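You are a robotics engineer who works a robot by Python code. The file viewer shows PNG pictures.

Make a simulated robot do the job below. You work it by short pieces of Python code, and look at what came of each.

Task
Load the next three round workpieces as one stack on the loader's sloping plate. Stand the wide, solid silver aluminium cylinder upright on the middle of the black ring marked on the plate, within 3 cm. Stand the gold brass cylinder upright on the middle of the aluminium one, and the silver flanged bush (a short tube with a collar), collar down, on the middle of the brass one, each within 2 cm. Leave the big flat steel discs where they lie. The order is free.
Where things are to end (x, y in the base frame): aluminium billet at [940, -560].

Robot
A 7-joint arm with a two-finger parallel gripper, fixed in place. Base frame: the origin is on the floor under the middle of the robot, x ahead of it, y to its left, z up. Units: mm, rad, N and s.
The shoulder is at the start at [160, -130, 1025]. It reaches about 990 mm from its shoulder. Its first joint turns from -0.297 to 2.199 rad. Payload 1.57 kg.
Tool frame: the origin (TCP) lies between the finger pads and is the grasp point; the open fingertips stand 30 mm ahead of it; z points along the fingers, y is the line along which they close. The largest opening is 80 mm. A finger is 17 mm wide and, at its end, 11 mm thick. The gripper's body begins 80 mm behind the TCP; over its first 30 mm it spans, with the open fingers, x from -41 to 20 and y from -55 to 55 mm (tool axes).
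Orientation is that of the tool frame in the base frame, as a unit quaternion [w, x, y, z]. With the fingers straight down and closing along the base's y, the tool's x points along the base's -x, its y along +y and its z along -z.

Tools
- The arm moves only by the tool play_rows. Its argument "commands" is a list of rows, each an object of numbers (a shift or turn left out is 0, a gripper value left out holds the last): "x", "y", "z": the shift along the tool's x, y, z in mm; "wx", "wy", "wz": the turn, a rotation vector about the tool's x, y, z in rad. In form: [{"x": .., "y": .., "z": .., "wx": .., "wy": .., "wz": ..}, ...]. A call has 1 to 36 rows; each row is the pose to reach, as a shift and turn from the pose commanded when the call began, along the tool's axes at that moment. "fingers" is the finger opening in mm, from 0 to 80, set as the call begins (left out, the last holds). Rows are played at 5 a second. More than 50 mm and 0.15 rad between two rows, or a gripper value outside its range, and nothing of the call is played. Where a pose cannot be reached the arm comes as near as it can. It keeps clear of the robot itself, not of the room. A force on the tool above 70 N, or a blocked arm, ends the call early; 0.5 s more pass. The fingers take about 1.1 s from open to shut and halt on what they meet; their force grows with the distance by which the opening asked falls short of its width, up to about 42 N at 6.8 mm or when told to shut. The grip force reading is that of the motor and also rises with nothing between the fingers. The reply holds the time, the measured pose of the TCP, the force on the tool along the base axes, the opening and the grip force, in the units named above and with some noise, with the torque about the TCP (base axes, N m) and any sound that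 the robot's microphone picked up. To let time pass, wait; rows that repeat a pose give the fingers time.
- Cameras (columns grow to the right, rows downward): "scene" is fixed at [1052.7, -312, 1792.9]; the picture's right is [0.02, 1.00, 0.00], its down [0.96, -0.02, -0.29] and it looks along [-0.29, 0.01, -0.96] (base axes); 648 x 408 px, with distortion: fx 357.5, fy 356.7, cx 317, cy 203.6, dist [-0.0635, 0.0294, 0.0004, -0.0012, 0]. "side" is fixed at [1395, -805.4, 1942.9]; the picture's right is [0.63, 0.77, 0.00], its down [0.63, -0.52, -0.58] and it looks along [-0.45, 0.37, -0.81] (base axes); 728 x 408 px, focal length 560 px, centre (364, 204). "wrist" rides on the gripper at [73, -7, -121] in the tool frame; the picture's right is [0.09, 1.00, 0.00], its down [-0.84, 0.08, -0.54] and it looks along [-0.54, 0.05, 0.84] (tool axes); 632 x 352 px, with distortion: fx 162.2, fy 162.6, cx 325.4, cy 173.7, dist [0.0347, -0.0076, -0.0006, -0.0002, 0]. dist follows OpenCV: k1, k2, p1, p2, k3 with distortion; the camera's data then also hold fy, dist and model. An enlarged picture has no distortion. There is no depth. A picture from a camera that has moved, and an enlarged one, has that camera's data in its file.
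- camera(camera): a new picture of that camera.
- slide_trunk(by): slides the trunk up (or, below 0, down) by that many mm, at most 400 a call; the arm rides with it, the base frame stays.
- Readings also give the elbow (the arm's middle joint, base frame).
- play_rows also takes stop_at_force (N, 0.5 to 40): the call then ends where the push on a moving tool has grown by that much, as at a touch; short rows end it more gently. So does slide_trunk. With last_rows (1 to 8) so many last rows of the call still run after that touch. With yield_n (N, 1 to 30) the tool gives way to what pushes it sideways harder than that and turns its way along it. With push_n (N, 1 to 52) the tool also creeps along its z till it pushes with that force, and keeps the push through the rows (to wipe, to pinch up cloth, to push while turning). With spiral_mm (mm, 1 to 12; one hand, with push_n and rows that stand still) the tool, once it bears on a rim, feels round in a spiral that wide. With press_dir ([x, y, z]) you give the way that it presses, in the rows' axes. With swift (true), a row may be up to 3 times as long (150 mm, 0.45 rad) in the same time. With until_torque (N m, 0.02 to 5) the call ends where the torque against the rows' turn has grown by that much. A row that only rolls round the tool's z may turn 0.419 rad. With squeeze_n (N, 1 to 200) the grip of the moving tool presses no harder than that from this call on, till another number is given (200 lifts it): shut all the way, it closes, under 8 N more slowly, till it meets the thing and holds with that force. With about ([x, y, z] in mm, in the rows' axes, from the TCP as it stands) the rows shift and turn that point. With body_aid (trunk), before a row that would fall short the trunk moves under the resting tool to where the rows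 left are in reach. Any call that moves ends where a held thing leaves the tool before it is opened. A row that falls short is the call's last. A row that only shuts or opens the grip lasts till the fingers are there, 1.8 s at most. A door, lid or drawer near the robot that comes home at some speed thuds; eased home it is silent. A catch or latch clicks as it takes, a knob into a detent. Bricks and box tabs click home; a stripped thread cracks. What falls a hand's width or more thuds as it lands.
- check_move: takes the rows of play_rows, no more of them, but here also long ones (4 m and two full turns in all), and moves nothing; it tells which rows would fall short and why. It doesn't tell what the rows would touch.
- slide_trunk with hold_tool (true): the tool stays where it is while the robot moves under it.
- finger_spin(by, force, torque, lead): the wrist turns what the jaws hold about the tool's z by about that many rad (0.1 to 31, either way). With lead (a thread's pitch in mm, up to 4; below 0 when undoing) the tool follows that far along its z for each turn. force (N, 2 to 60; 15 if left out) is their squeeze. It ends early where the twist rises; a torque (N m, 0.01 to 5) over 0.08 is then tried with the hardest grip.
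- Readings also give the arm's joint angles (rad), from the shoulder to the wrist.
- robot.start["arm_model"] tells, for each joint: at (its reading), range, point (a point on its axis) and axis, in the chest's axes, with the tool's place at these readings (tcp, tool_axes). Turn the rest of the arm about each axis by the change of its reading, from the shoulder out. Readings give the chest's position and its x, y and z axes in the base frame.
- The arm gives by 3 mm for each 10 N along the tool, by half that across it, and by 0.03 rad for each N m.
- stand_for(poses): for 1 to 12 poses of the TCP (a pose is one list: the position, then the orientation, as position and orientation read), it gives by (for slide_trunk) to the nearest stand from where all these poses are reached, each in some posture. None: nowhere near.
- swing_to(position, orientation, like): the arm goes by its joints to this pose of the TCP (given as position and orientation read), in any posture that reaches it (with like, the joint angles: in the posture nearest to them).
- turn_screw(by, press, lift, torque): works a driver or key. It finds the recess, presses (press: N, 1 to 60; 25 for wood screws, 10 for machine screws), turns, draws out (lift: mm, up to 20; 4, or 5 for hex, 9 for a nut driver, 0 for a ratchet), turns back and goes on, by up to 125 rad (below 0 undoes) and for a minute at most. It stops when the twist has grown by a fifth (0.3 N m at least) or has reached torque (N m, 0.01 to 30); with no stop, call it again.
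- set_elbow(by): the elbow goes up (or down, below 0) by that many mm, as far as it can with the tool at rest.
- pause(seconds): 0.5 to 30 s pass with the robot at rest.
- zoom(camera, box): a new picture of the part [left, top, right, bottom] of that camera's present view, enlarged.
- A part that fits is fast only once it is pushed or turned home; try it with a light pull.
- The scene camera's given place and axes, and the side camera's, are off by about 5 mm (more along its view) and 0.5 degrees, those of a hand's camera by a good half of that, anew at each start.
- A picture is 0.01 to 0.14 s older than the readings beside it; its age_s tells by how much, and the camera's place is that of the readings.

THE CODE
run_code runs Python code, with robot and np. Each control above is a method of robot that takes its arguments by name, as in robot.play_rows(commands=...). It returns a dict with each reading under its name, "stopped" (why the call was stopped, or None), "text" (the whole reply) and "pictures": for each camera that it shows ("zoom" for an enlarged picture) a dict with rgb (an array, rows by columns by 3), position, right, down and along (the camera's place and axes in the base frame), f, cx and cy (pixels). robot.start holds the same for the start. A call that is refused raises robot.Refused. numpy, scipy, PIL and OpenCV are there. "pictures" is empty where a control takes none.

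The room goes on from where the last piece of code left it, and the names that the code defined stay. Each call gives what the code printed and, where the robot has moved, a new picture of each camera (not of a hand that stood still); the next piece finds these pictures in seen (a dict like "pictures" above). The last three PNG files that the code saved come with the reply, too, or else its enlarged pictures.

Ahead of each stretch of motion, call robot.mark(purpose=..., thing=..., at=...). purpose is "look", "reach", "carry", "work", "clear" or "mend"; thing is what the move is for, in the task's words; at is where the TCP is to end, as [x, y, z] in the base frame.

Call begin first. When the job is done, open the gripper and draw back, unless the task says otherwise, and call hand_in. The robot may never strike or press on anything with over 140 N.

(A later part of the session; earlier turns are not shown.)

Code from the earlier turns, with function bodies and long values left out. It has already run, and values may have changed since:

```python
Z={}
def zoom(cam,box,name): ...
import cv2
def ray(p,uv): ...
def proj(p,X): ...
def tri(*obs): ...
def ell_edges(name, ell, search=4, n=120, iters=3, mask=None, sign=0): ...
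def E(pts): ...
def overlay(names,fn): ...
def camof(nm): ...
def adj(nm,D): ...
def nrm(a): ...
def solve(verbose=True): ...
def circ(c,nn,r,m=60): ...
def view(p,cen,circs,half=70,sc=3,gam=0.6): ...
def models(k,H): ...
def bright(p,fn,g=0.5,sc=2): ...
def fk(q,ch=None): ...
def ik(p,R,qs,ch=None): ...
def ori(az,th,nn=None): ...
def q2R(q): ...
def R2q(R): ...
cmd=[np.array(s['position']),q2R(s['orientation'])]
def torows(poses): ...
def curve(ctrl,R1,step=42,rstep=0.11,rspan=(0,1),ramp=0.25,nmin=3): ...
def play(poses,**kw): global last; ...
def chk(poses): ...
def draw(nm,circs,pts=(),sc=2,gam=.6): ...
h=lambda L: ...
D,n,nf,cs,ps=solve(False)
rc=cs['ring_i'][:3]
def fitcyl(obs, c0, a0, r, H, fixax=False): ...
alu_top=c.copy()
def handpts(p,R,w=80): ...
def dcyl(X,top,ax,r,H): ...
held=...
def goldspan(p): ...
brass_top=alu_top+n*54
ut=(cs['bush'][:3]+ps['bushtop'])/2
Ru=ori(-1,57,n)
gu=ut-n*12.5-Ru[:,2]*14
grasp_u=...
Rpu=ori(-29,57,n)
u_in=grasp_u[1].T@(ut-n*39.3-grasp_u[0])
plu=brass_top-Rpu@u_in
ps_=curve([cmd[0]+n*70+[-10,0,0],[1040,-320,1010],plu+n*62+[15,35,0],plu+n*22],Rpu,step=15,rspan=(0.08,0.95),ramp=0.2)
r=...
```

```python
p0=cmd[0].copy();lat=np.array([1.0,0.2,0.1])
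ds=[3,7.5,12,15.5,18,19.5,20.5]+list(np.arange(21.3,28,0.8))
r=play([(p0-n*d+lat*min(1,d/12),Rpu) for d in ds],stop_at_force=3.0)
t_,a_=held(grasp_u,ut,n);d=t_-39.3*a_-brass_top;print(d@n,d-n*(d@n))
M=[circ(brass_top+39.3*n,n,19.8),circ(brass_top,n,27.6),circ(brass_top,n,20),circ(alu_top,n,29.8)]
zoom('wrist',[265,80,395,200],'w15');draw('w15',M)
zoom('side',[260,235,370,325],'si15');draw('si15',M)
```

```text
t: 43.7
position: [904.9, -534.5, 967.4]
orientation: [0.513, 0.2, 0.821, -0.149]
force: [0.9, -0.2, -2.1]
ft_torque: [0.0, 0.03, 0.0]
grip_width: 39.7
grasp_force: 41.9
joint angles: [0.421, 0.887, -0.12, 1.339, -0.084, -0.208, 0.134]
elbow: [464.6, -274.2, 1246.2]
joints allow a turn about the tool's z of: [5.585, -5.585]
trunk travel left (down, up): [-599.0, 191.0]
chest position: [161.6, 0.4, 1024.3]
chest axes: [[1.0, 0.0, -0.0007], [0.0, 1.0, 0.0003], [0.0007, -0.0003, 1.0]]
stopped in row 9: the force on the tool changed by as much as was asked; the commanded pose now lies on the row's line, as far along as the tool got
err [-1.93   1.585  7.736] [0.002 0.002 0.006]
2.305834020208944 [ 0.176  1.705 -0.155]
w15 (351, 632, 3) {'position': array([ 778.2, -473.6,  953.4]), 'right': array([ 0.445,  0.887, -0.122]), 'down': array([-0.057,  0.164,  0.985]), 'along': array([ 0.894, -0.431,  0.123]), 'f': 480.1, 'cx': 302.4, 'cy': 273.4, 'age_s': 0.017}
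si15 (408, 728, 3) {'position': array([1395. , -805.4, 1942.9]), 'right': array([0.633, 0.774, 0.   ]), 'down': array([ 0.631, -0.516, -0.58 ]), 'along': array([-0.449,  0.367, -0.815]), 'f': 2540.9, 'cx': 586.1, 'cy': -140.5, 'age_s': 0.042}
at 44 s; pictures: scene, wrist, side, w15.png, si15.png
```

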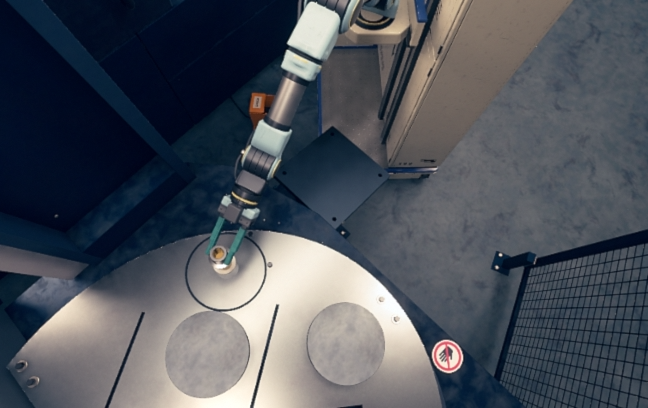

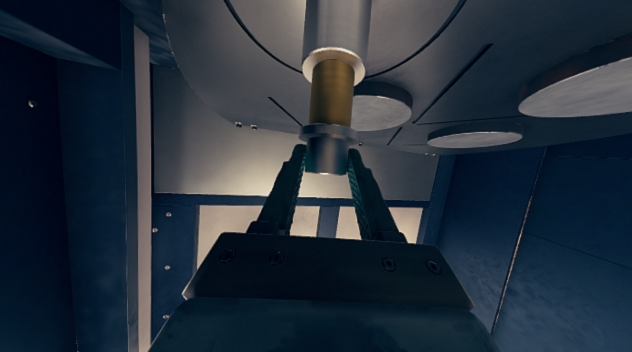

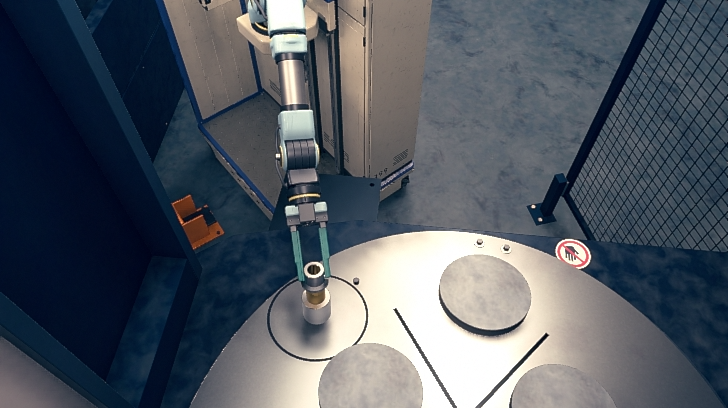

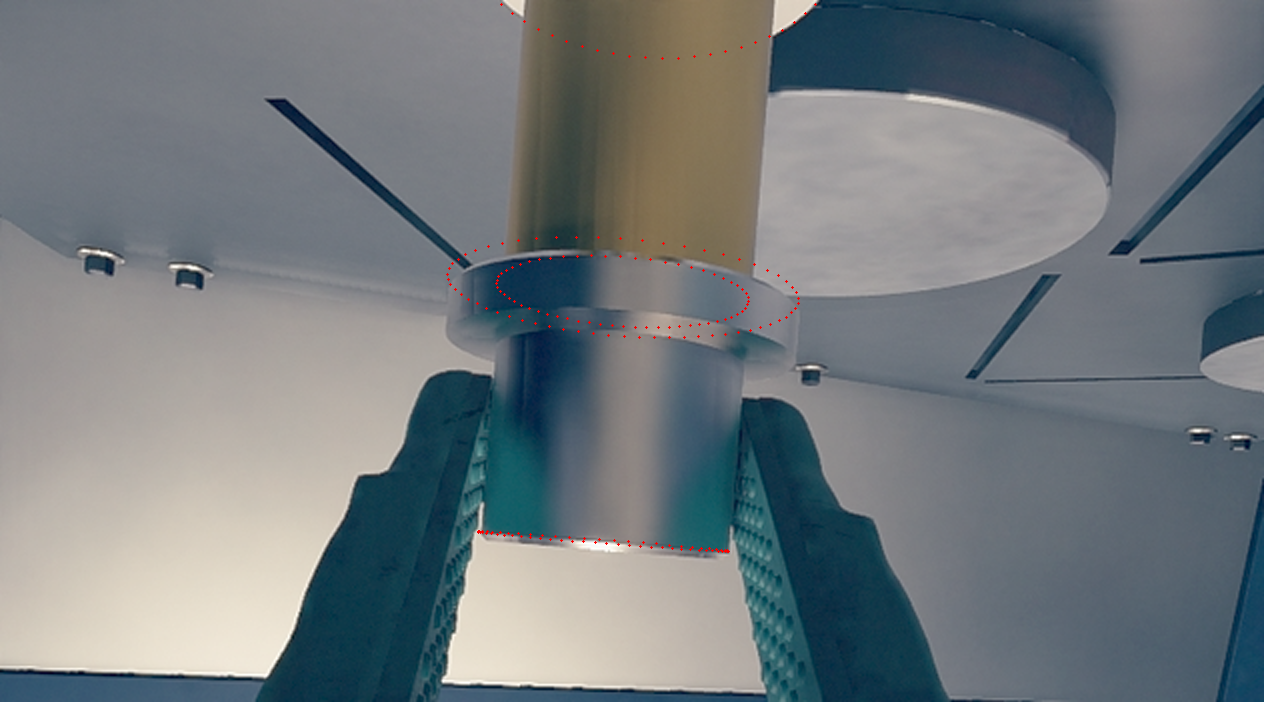

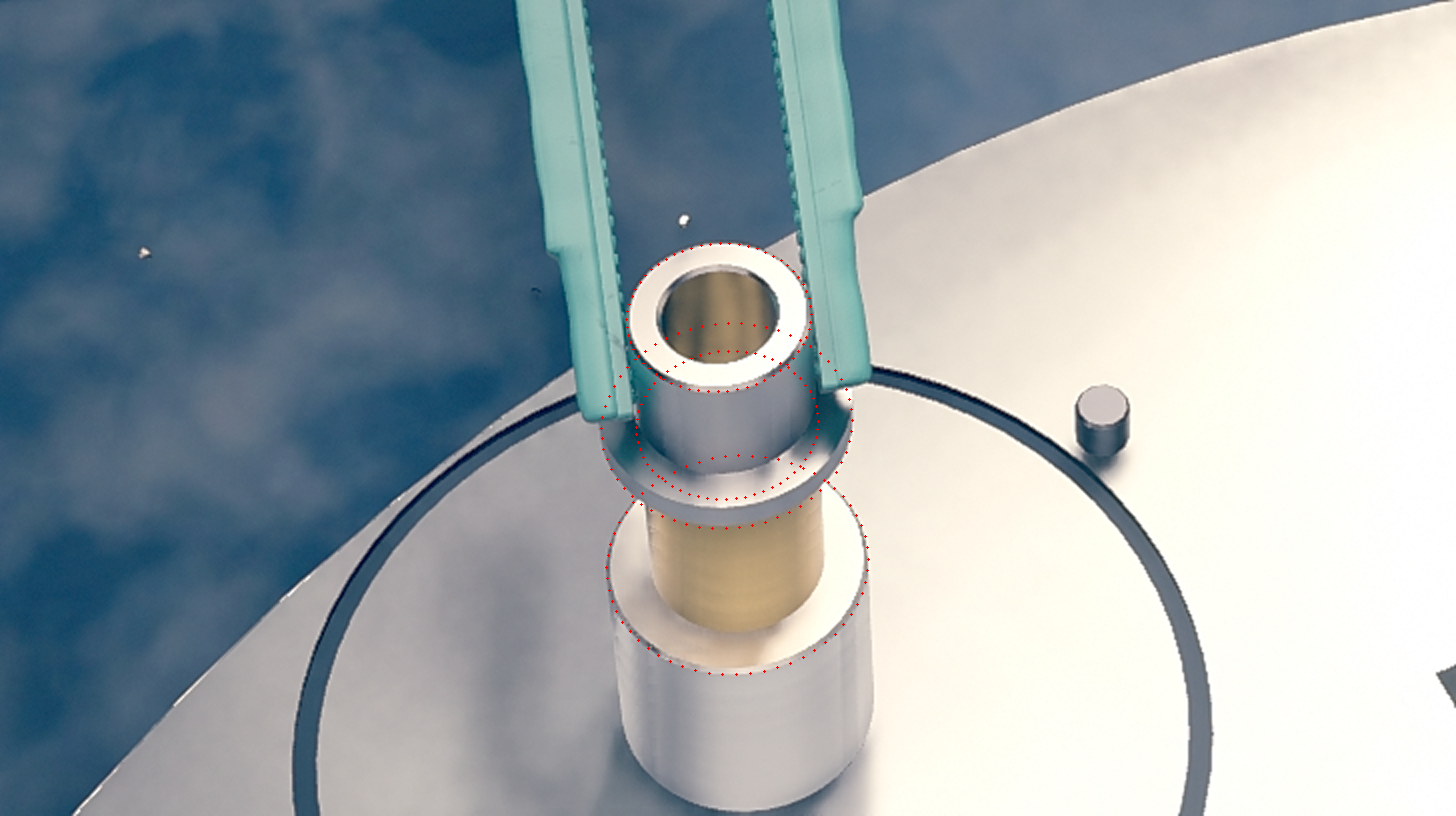

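```python
end=cmd[0]-Rpu[:,2]*140+n*45
robot.mark(purpose='clear',thing='flanged bush',at=end.tolist())
r=play([tuple(cmd)],fingers=80)
if r['grip_width']>75:
    ps_=curve([cmd[0]-Rpu[:,2]*70+n*12,end],Rpu,step=30)
    if chk(ps_): r=play(ps_)
M=M+[circ(alu_top-58*n,n,29.8)]
zoom('wrist',[255,20,415,170],'w16');draw('w16',[])
zoom('side',[255,245,385,370],'si16');draw('si16',M)
zoom('scene',[170,220,290,320],'sc16');draw('sc16',M)
```

```text
t: 44.9
position: [904.6, -534.7, 967.3]
orientation: [0.513, 0.2, 0.821, -0.149]
force: [0.0, 0.4, 0.7]
mean force: [-0.13, 0.06, -0.85]
ft_torque: [-0.03, -0.02, 0.02]
grip_width: 79.6
grasp_force: 0.1
joint angles: [0.421, 0.887, -0.12, 1.339, -0.086, -0.208, 0.134]
elbow: [464.6, -274.2, 1246.2]
joints allow a turn about the tool's z of: [5.585, -5.585]
trunk travel left (down, up): [-599.0, 191.0]
chest position: [161.5, 0.5, 1024.3]
chest axes: [[1.0, 0.0, -0.0006], [0.0, 1.0, 0.0002], [0.0006, -0.0002, 1.0]]
err [-0.3 -0.2 -0.1] [0.002 0.002 0.006]
7 every row is in reach
t: 46.8
position: [790.8, -465.5, 1072.7]
orientation: [0.513, 0.203, 0.82, -0.152]
force: [-0.6, -0.5, 0.4]
ft_torque: [-0.01, 0.01, 0.02]
grip_width: 79.6
grasp_force: 0.2
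joint angles: [0.319, 0.463, -0.197, 1.81, -0.044, -0.253, 0.093]
elbow: [362.6, -205.1, 1365.7]
joints allow a turn about the tool's z of: [5.585, -4.189]
trunk travel left (down, up): [-599.0, 191.0]
chest position: [161.4, 0.6, 1024.3]
chest axes: [[1.0, 0.0, -0.0005], [0.0, 1.0, 0.0001], [0.0005, -0.0001, 1.0]]
err [-0.335  0.726  0.976] [-0.     0.001 -0.003]
w16 (351, 632, 3) {'position': array([ 664.3, -403. , 1058.5]), 'right': array([ 0.448,  0.886, -0.122]), 'down': array([-0.059,  0.166,  0.984]), 'along': array([ 0.892, -0.434,  0.127]), 'f': 390.3, 'cx': 293.2, 'cy': 359.7, 'age_s': 0.032}
si16 (408, 728, 3) {'position': array([1395. , -805.4, 1942.9]), 'right': array([0.633, 0.774, 0.   ]), 'down': array([ 0.631, -0.516, -0.58 ]), 'along': array([-0.449,  0.367, -0.815]), 'f': 1829.4, 'cx': 507.6, 'cy': -133.8, 'age_s': 0.024}
sc16 (411, 648, 3) {'position': array([1052.7, -312. , 1792.9]), 'right': array([0.022, 1.   , 0.   ]), 'down': array([ 0.957, -0.021, -0.29 ]), 'along': array([-0.29 ,  0.006, -0.957]), 'f': 1440.9, 'cx': 678.6, 'cy': -66.4, 'age_s': 0.04}
at 47 s; pictures: scene, wrist, side, w16.png, si16.png, sc16.png
```

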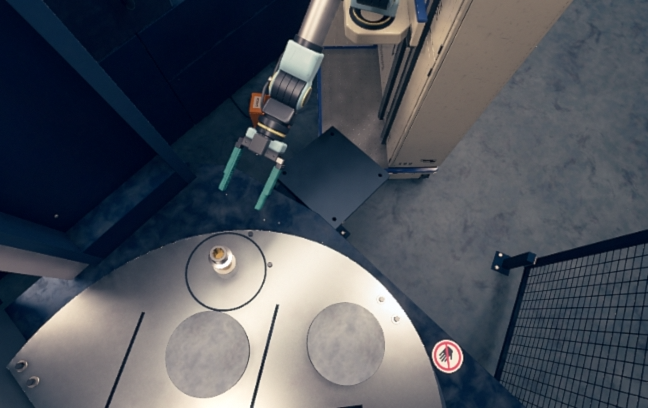

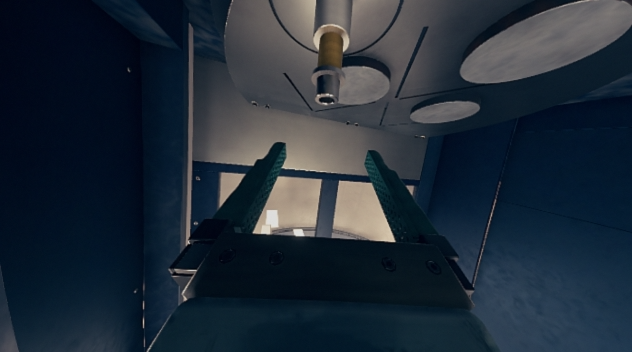

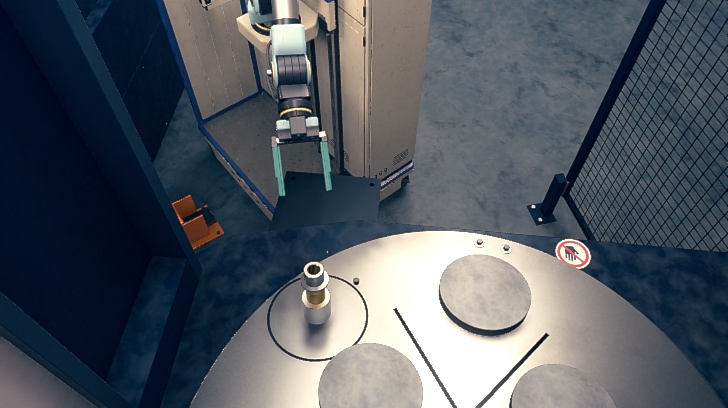

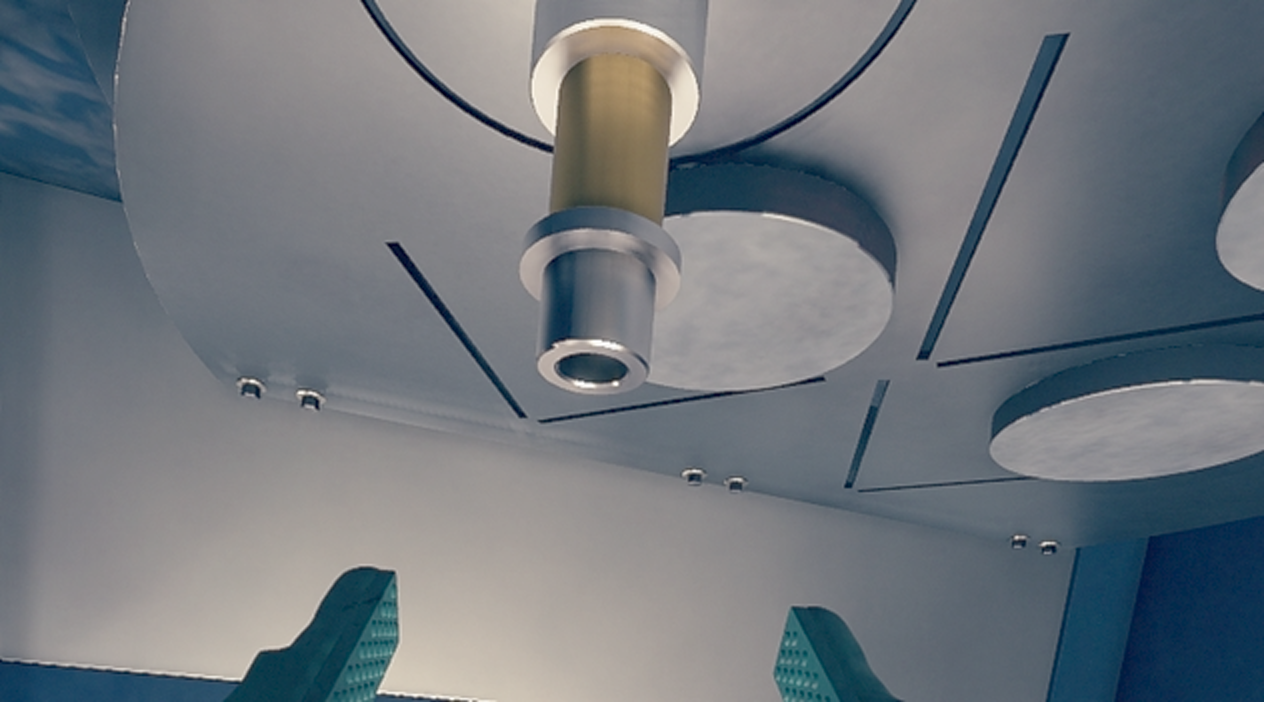

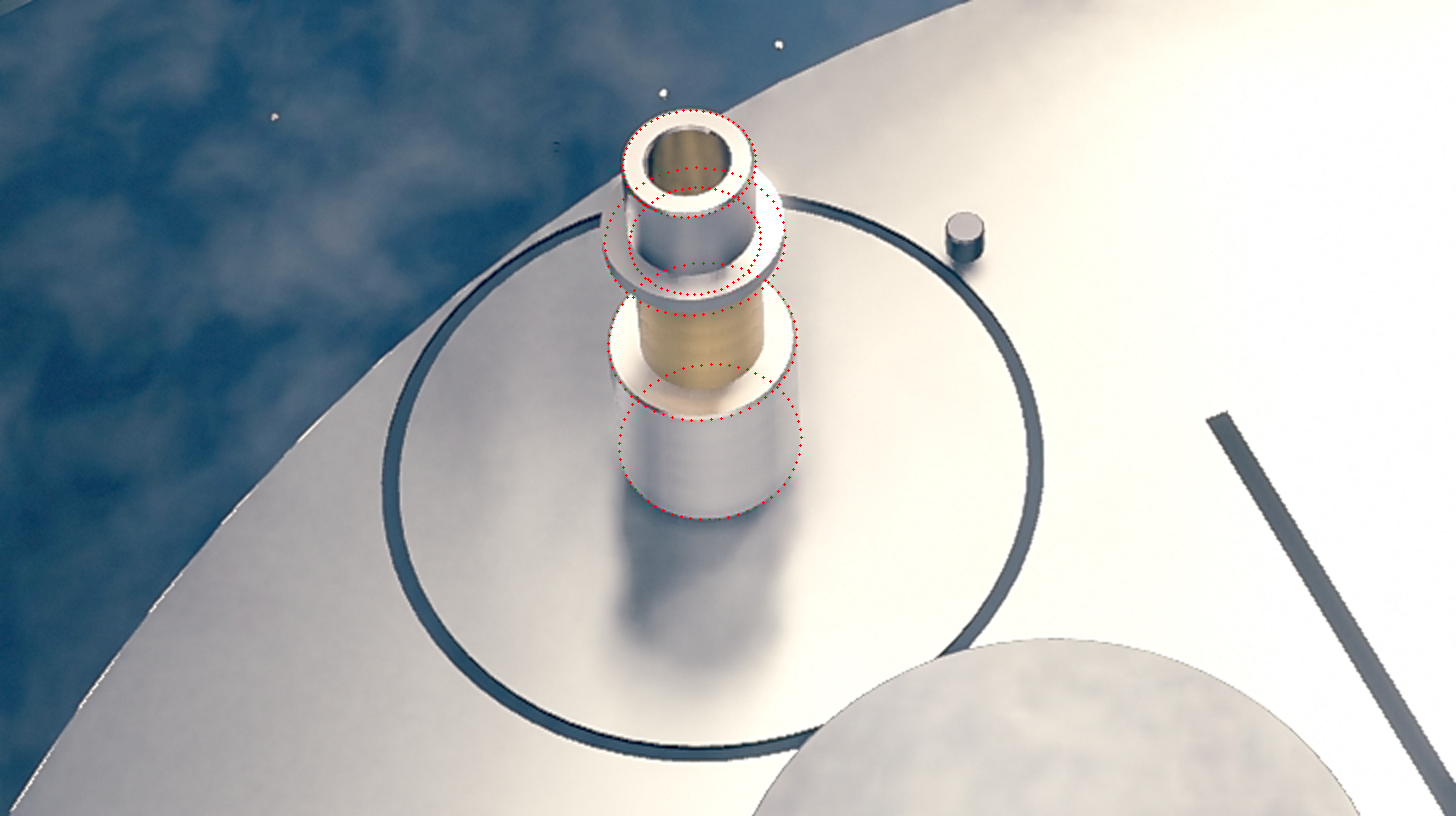

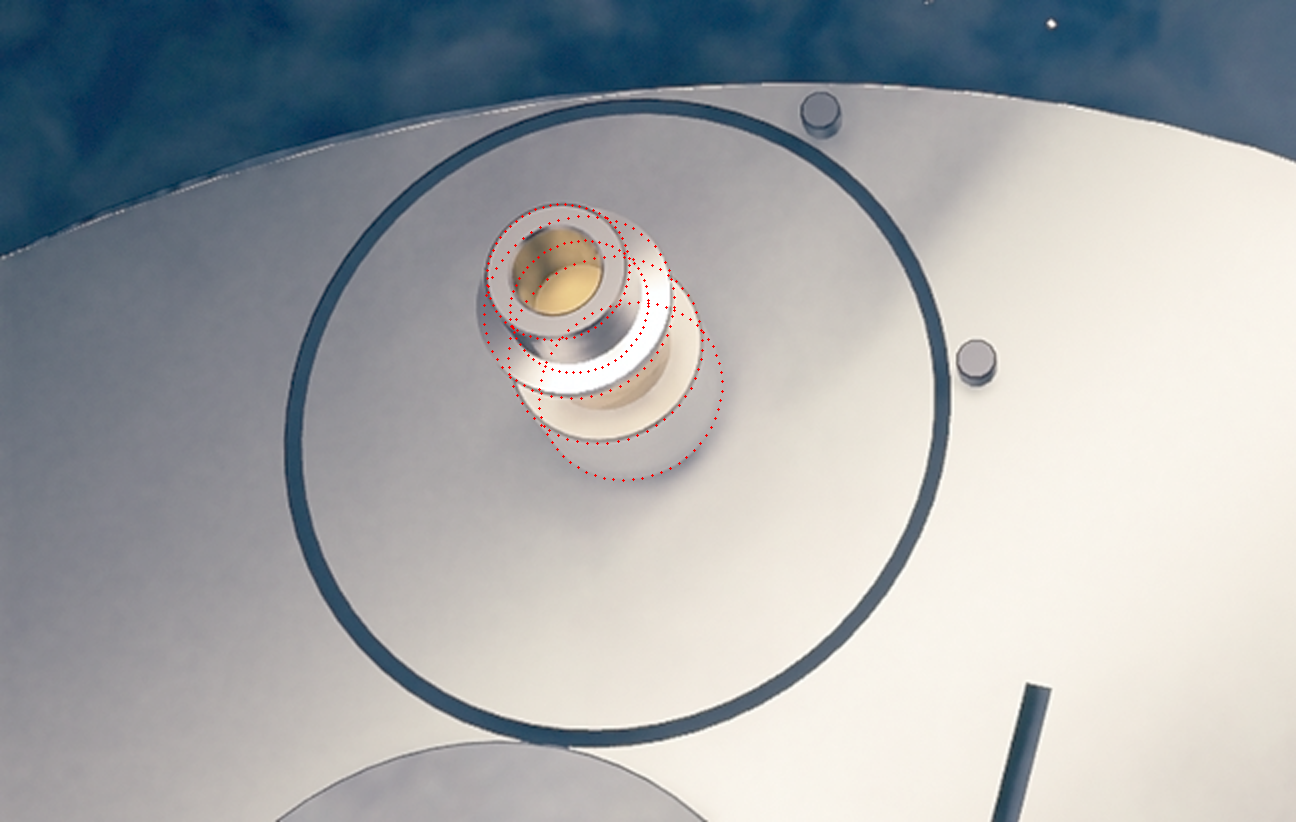

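```python
robot.pause(seconds=2)
zoom('side',[255,245,385,370],'si17');draw('si17',M)
gr=lambda nm,b:cv2.cvtColor(Z[nm]['rgb'],cv2.COLOR_RGB2GRAY)[b[1]:b[3],b[0]:b[2]].astype(np.float32)
b=(290,40,410,170);print('bush shift px',cv2.phaseCorrelate(gr('si16',b),gr('si17',b)))
zoom('scene',[150,270,400,408],'sc17');draw('sc17',[circ(cs['disc'][:3],n,99),circ(cs['disc2'][:3],n,99.7)])
ab=alu_top-58*n;print('alu base',ab,np.linalg.norm((ab-rc)[:2]),np.linalg.norm(ab[:2]-[940,-560]))
```

```text
si17 (408, 728, 3) {'position': array([1395. , -805.4, 1942.9]), 'right': array([0.633, 0.774, 0.   ]), 'down': array([ 0.631, -0.516, -0.58 ]), 'along': array([-0.449,  0.367, -0.815]), 'f': 1829.4, 'cx': 507.6, 'cy': -133.8, 'age_s': 0.016}
bush shift px ((-0.01306495922147377, 0.4983018482545276), 0.9999863633697416)
sc17 (411, 648, 3) {'position': array([1052.7, -312. , 1792.9]), 'right': array([0.022, 1.   , 0.   ]), 'down': array([ 0.957, -0.021, -0.29 ]), 'along': array([-0.29 ,  0.006, -0.957]), 'f': 905.1, 'cx': 432.9, 'cy': -145.2, 'age_s': 0.032}
alu base [ 930.209 -555.844  822.862] 6.661039933239484 10.636575653158417
at 49 s; pictures: scene, wrist, side, si17.png, sc17.png
```

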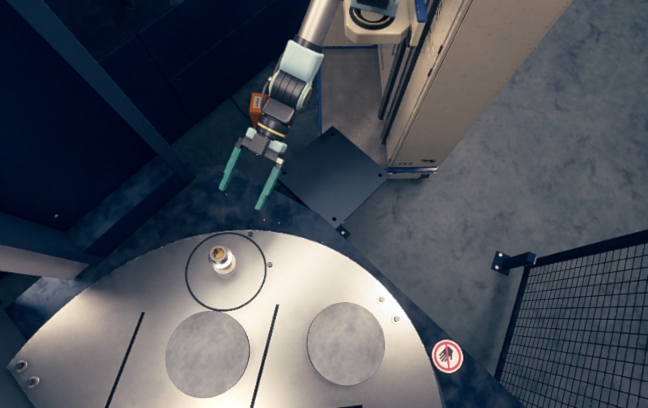

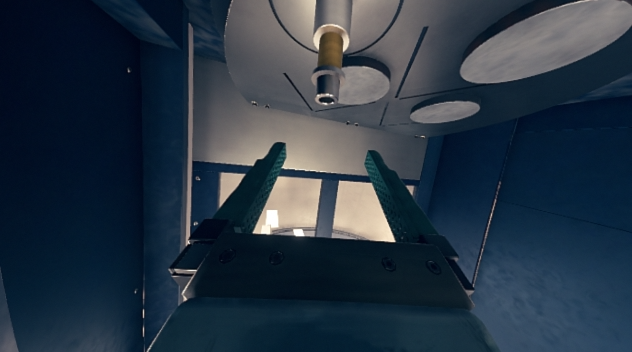

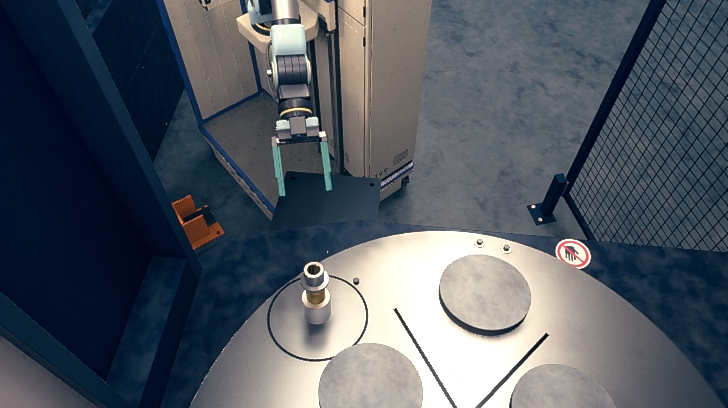

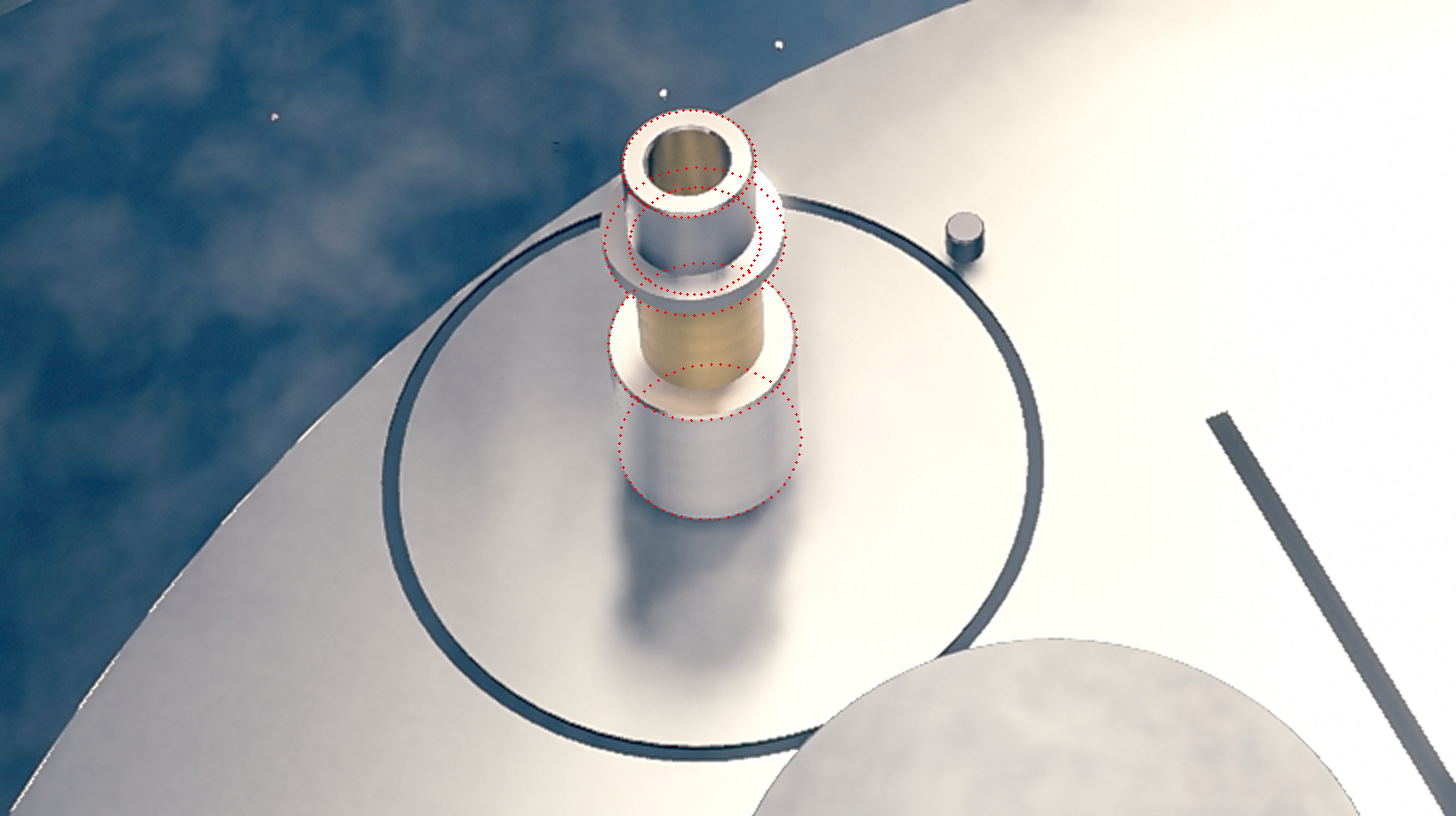

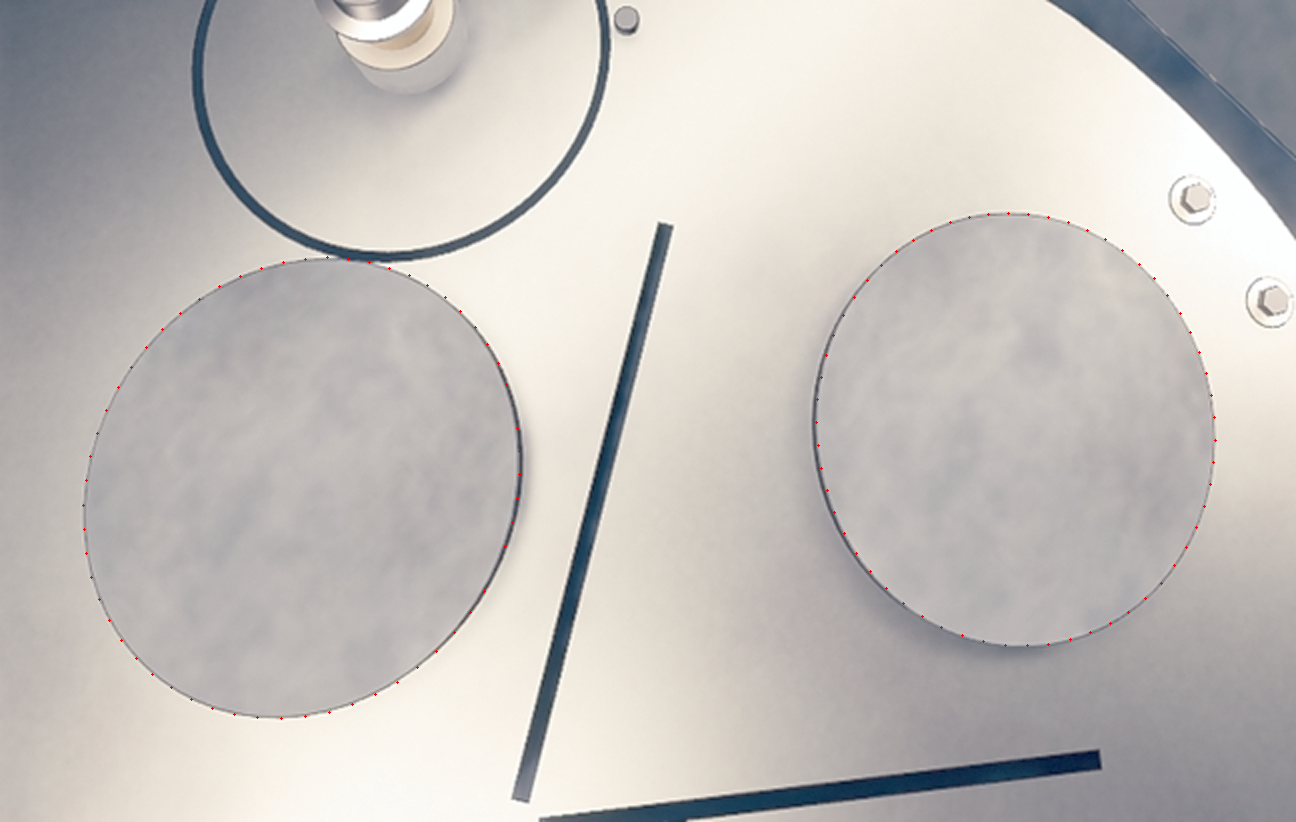

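Request:
hand_in()

```text
Handed in.
```

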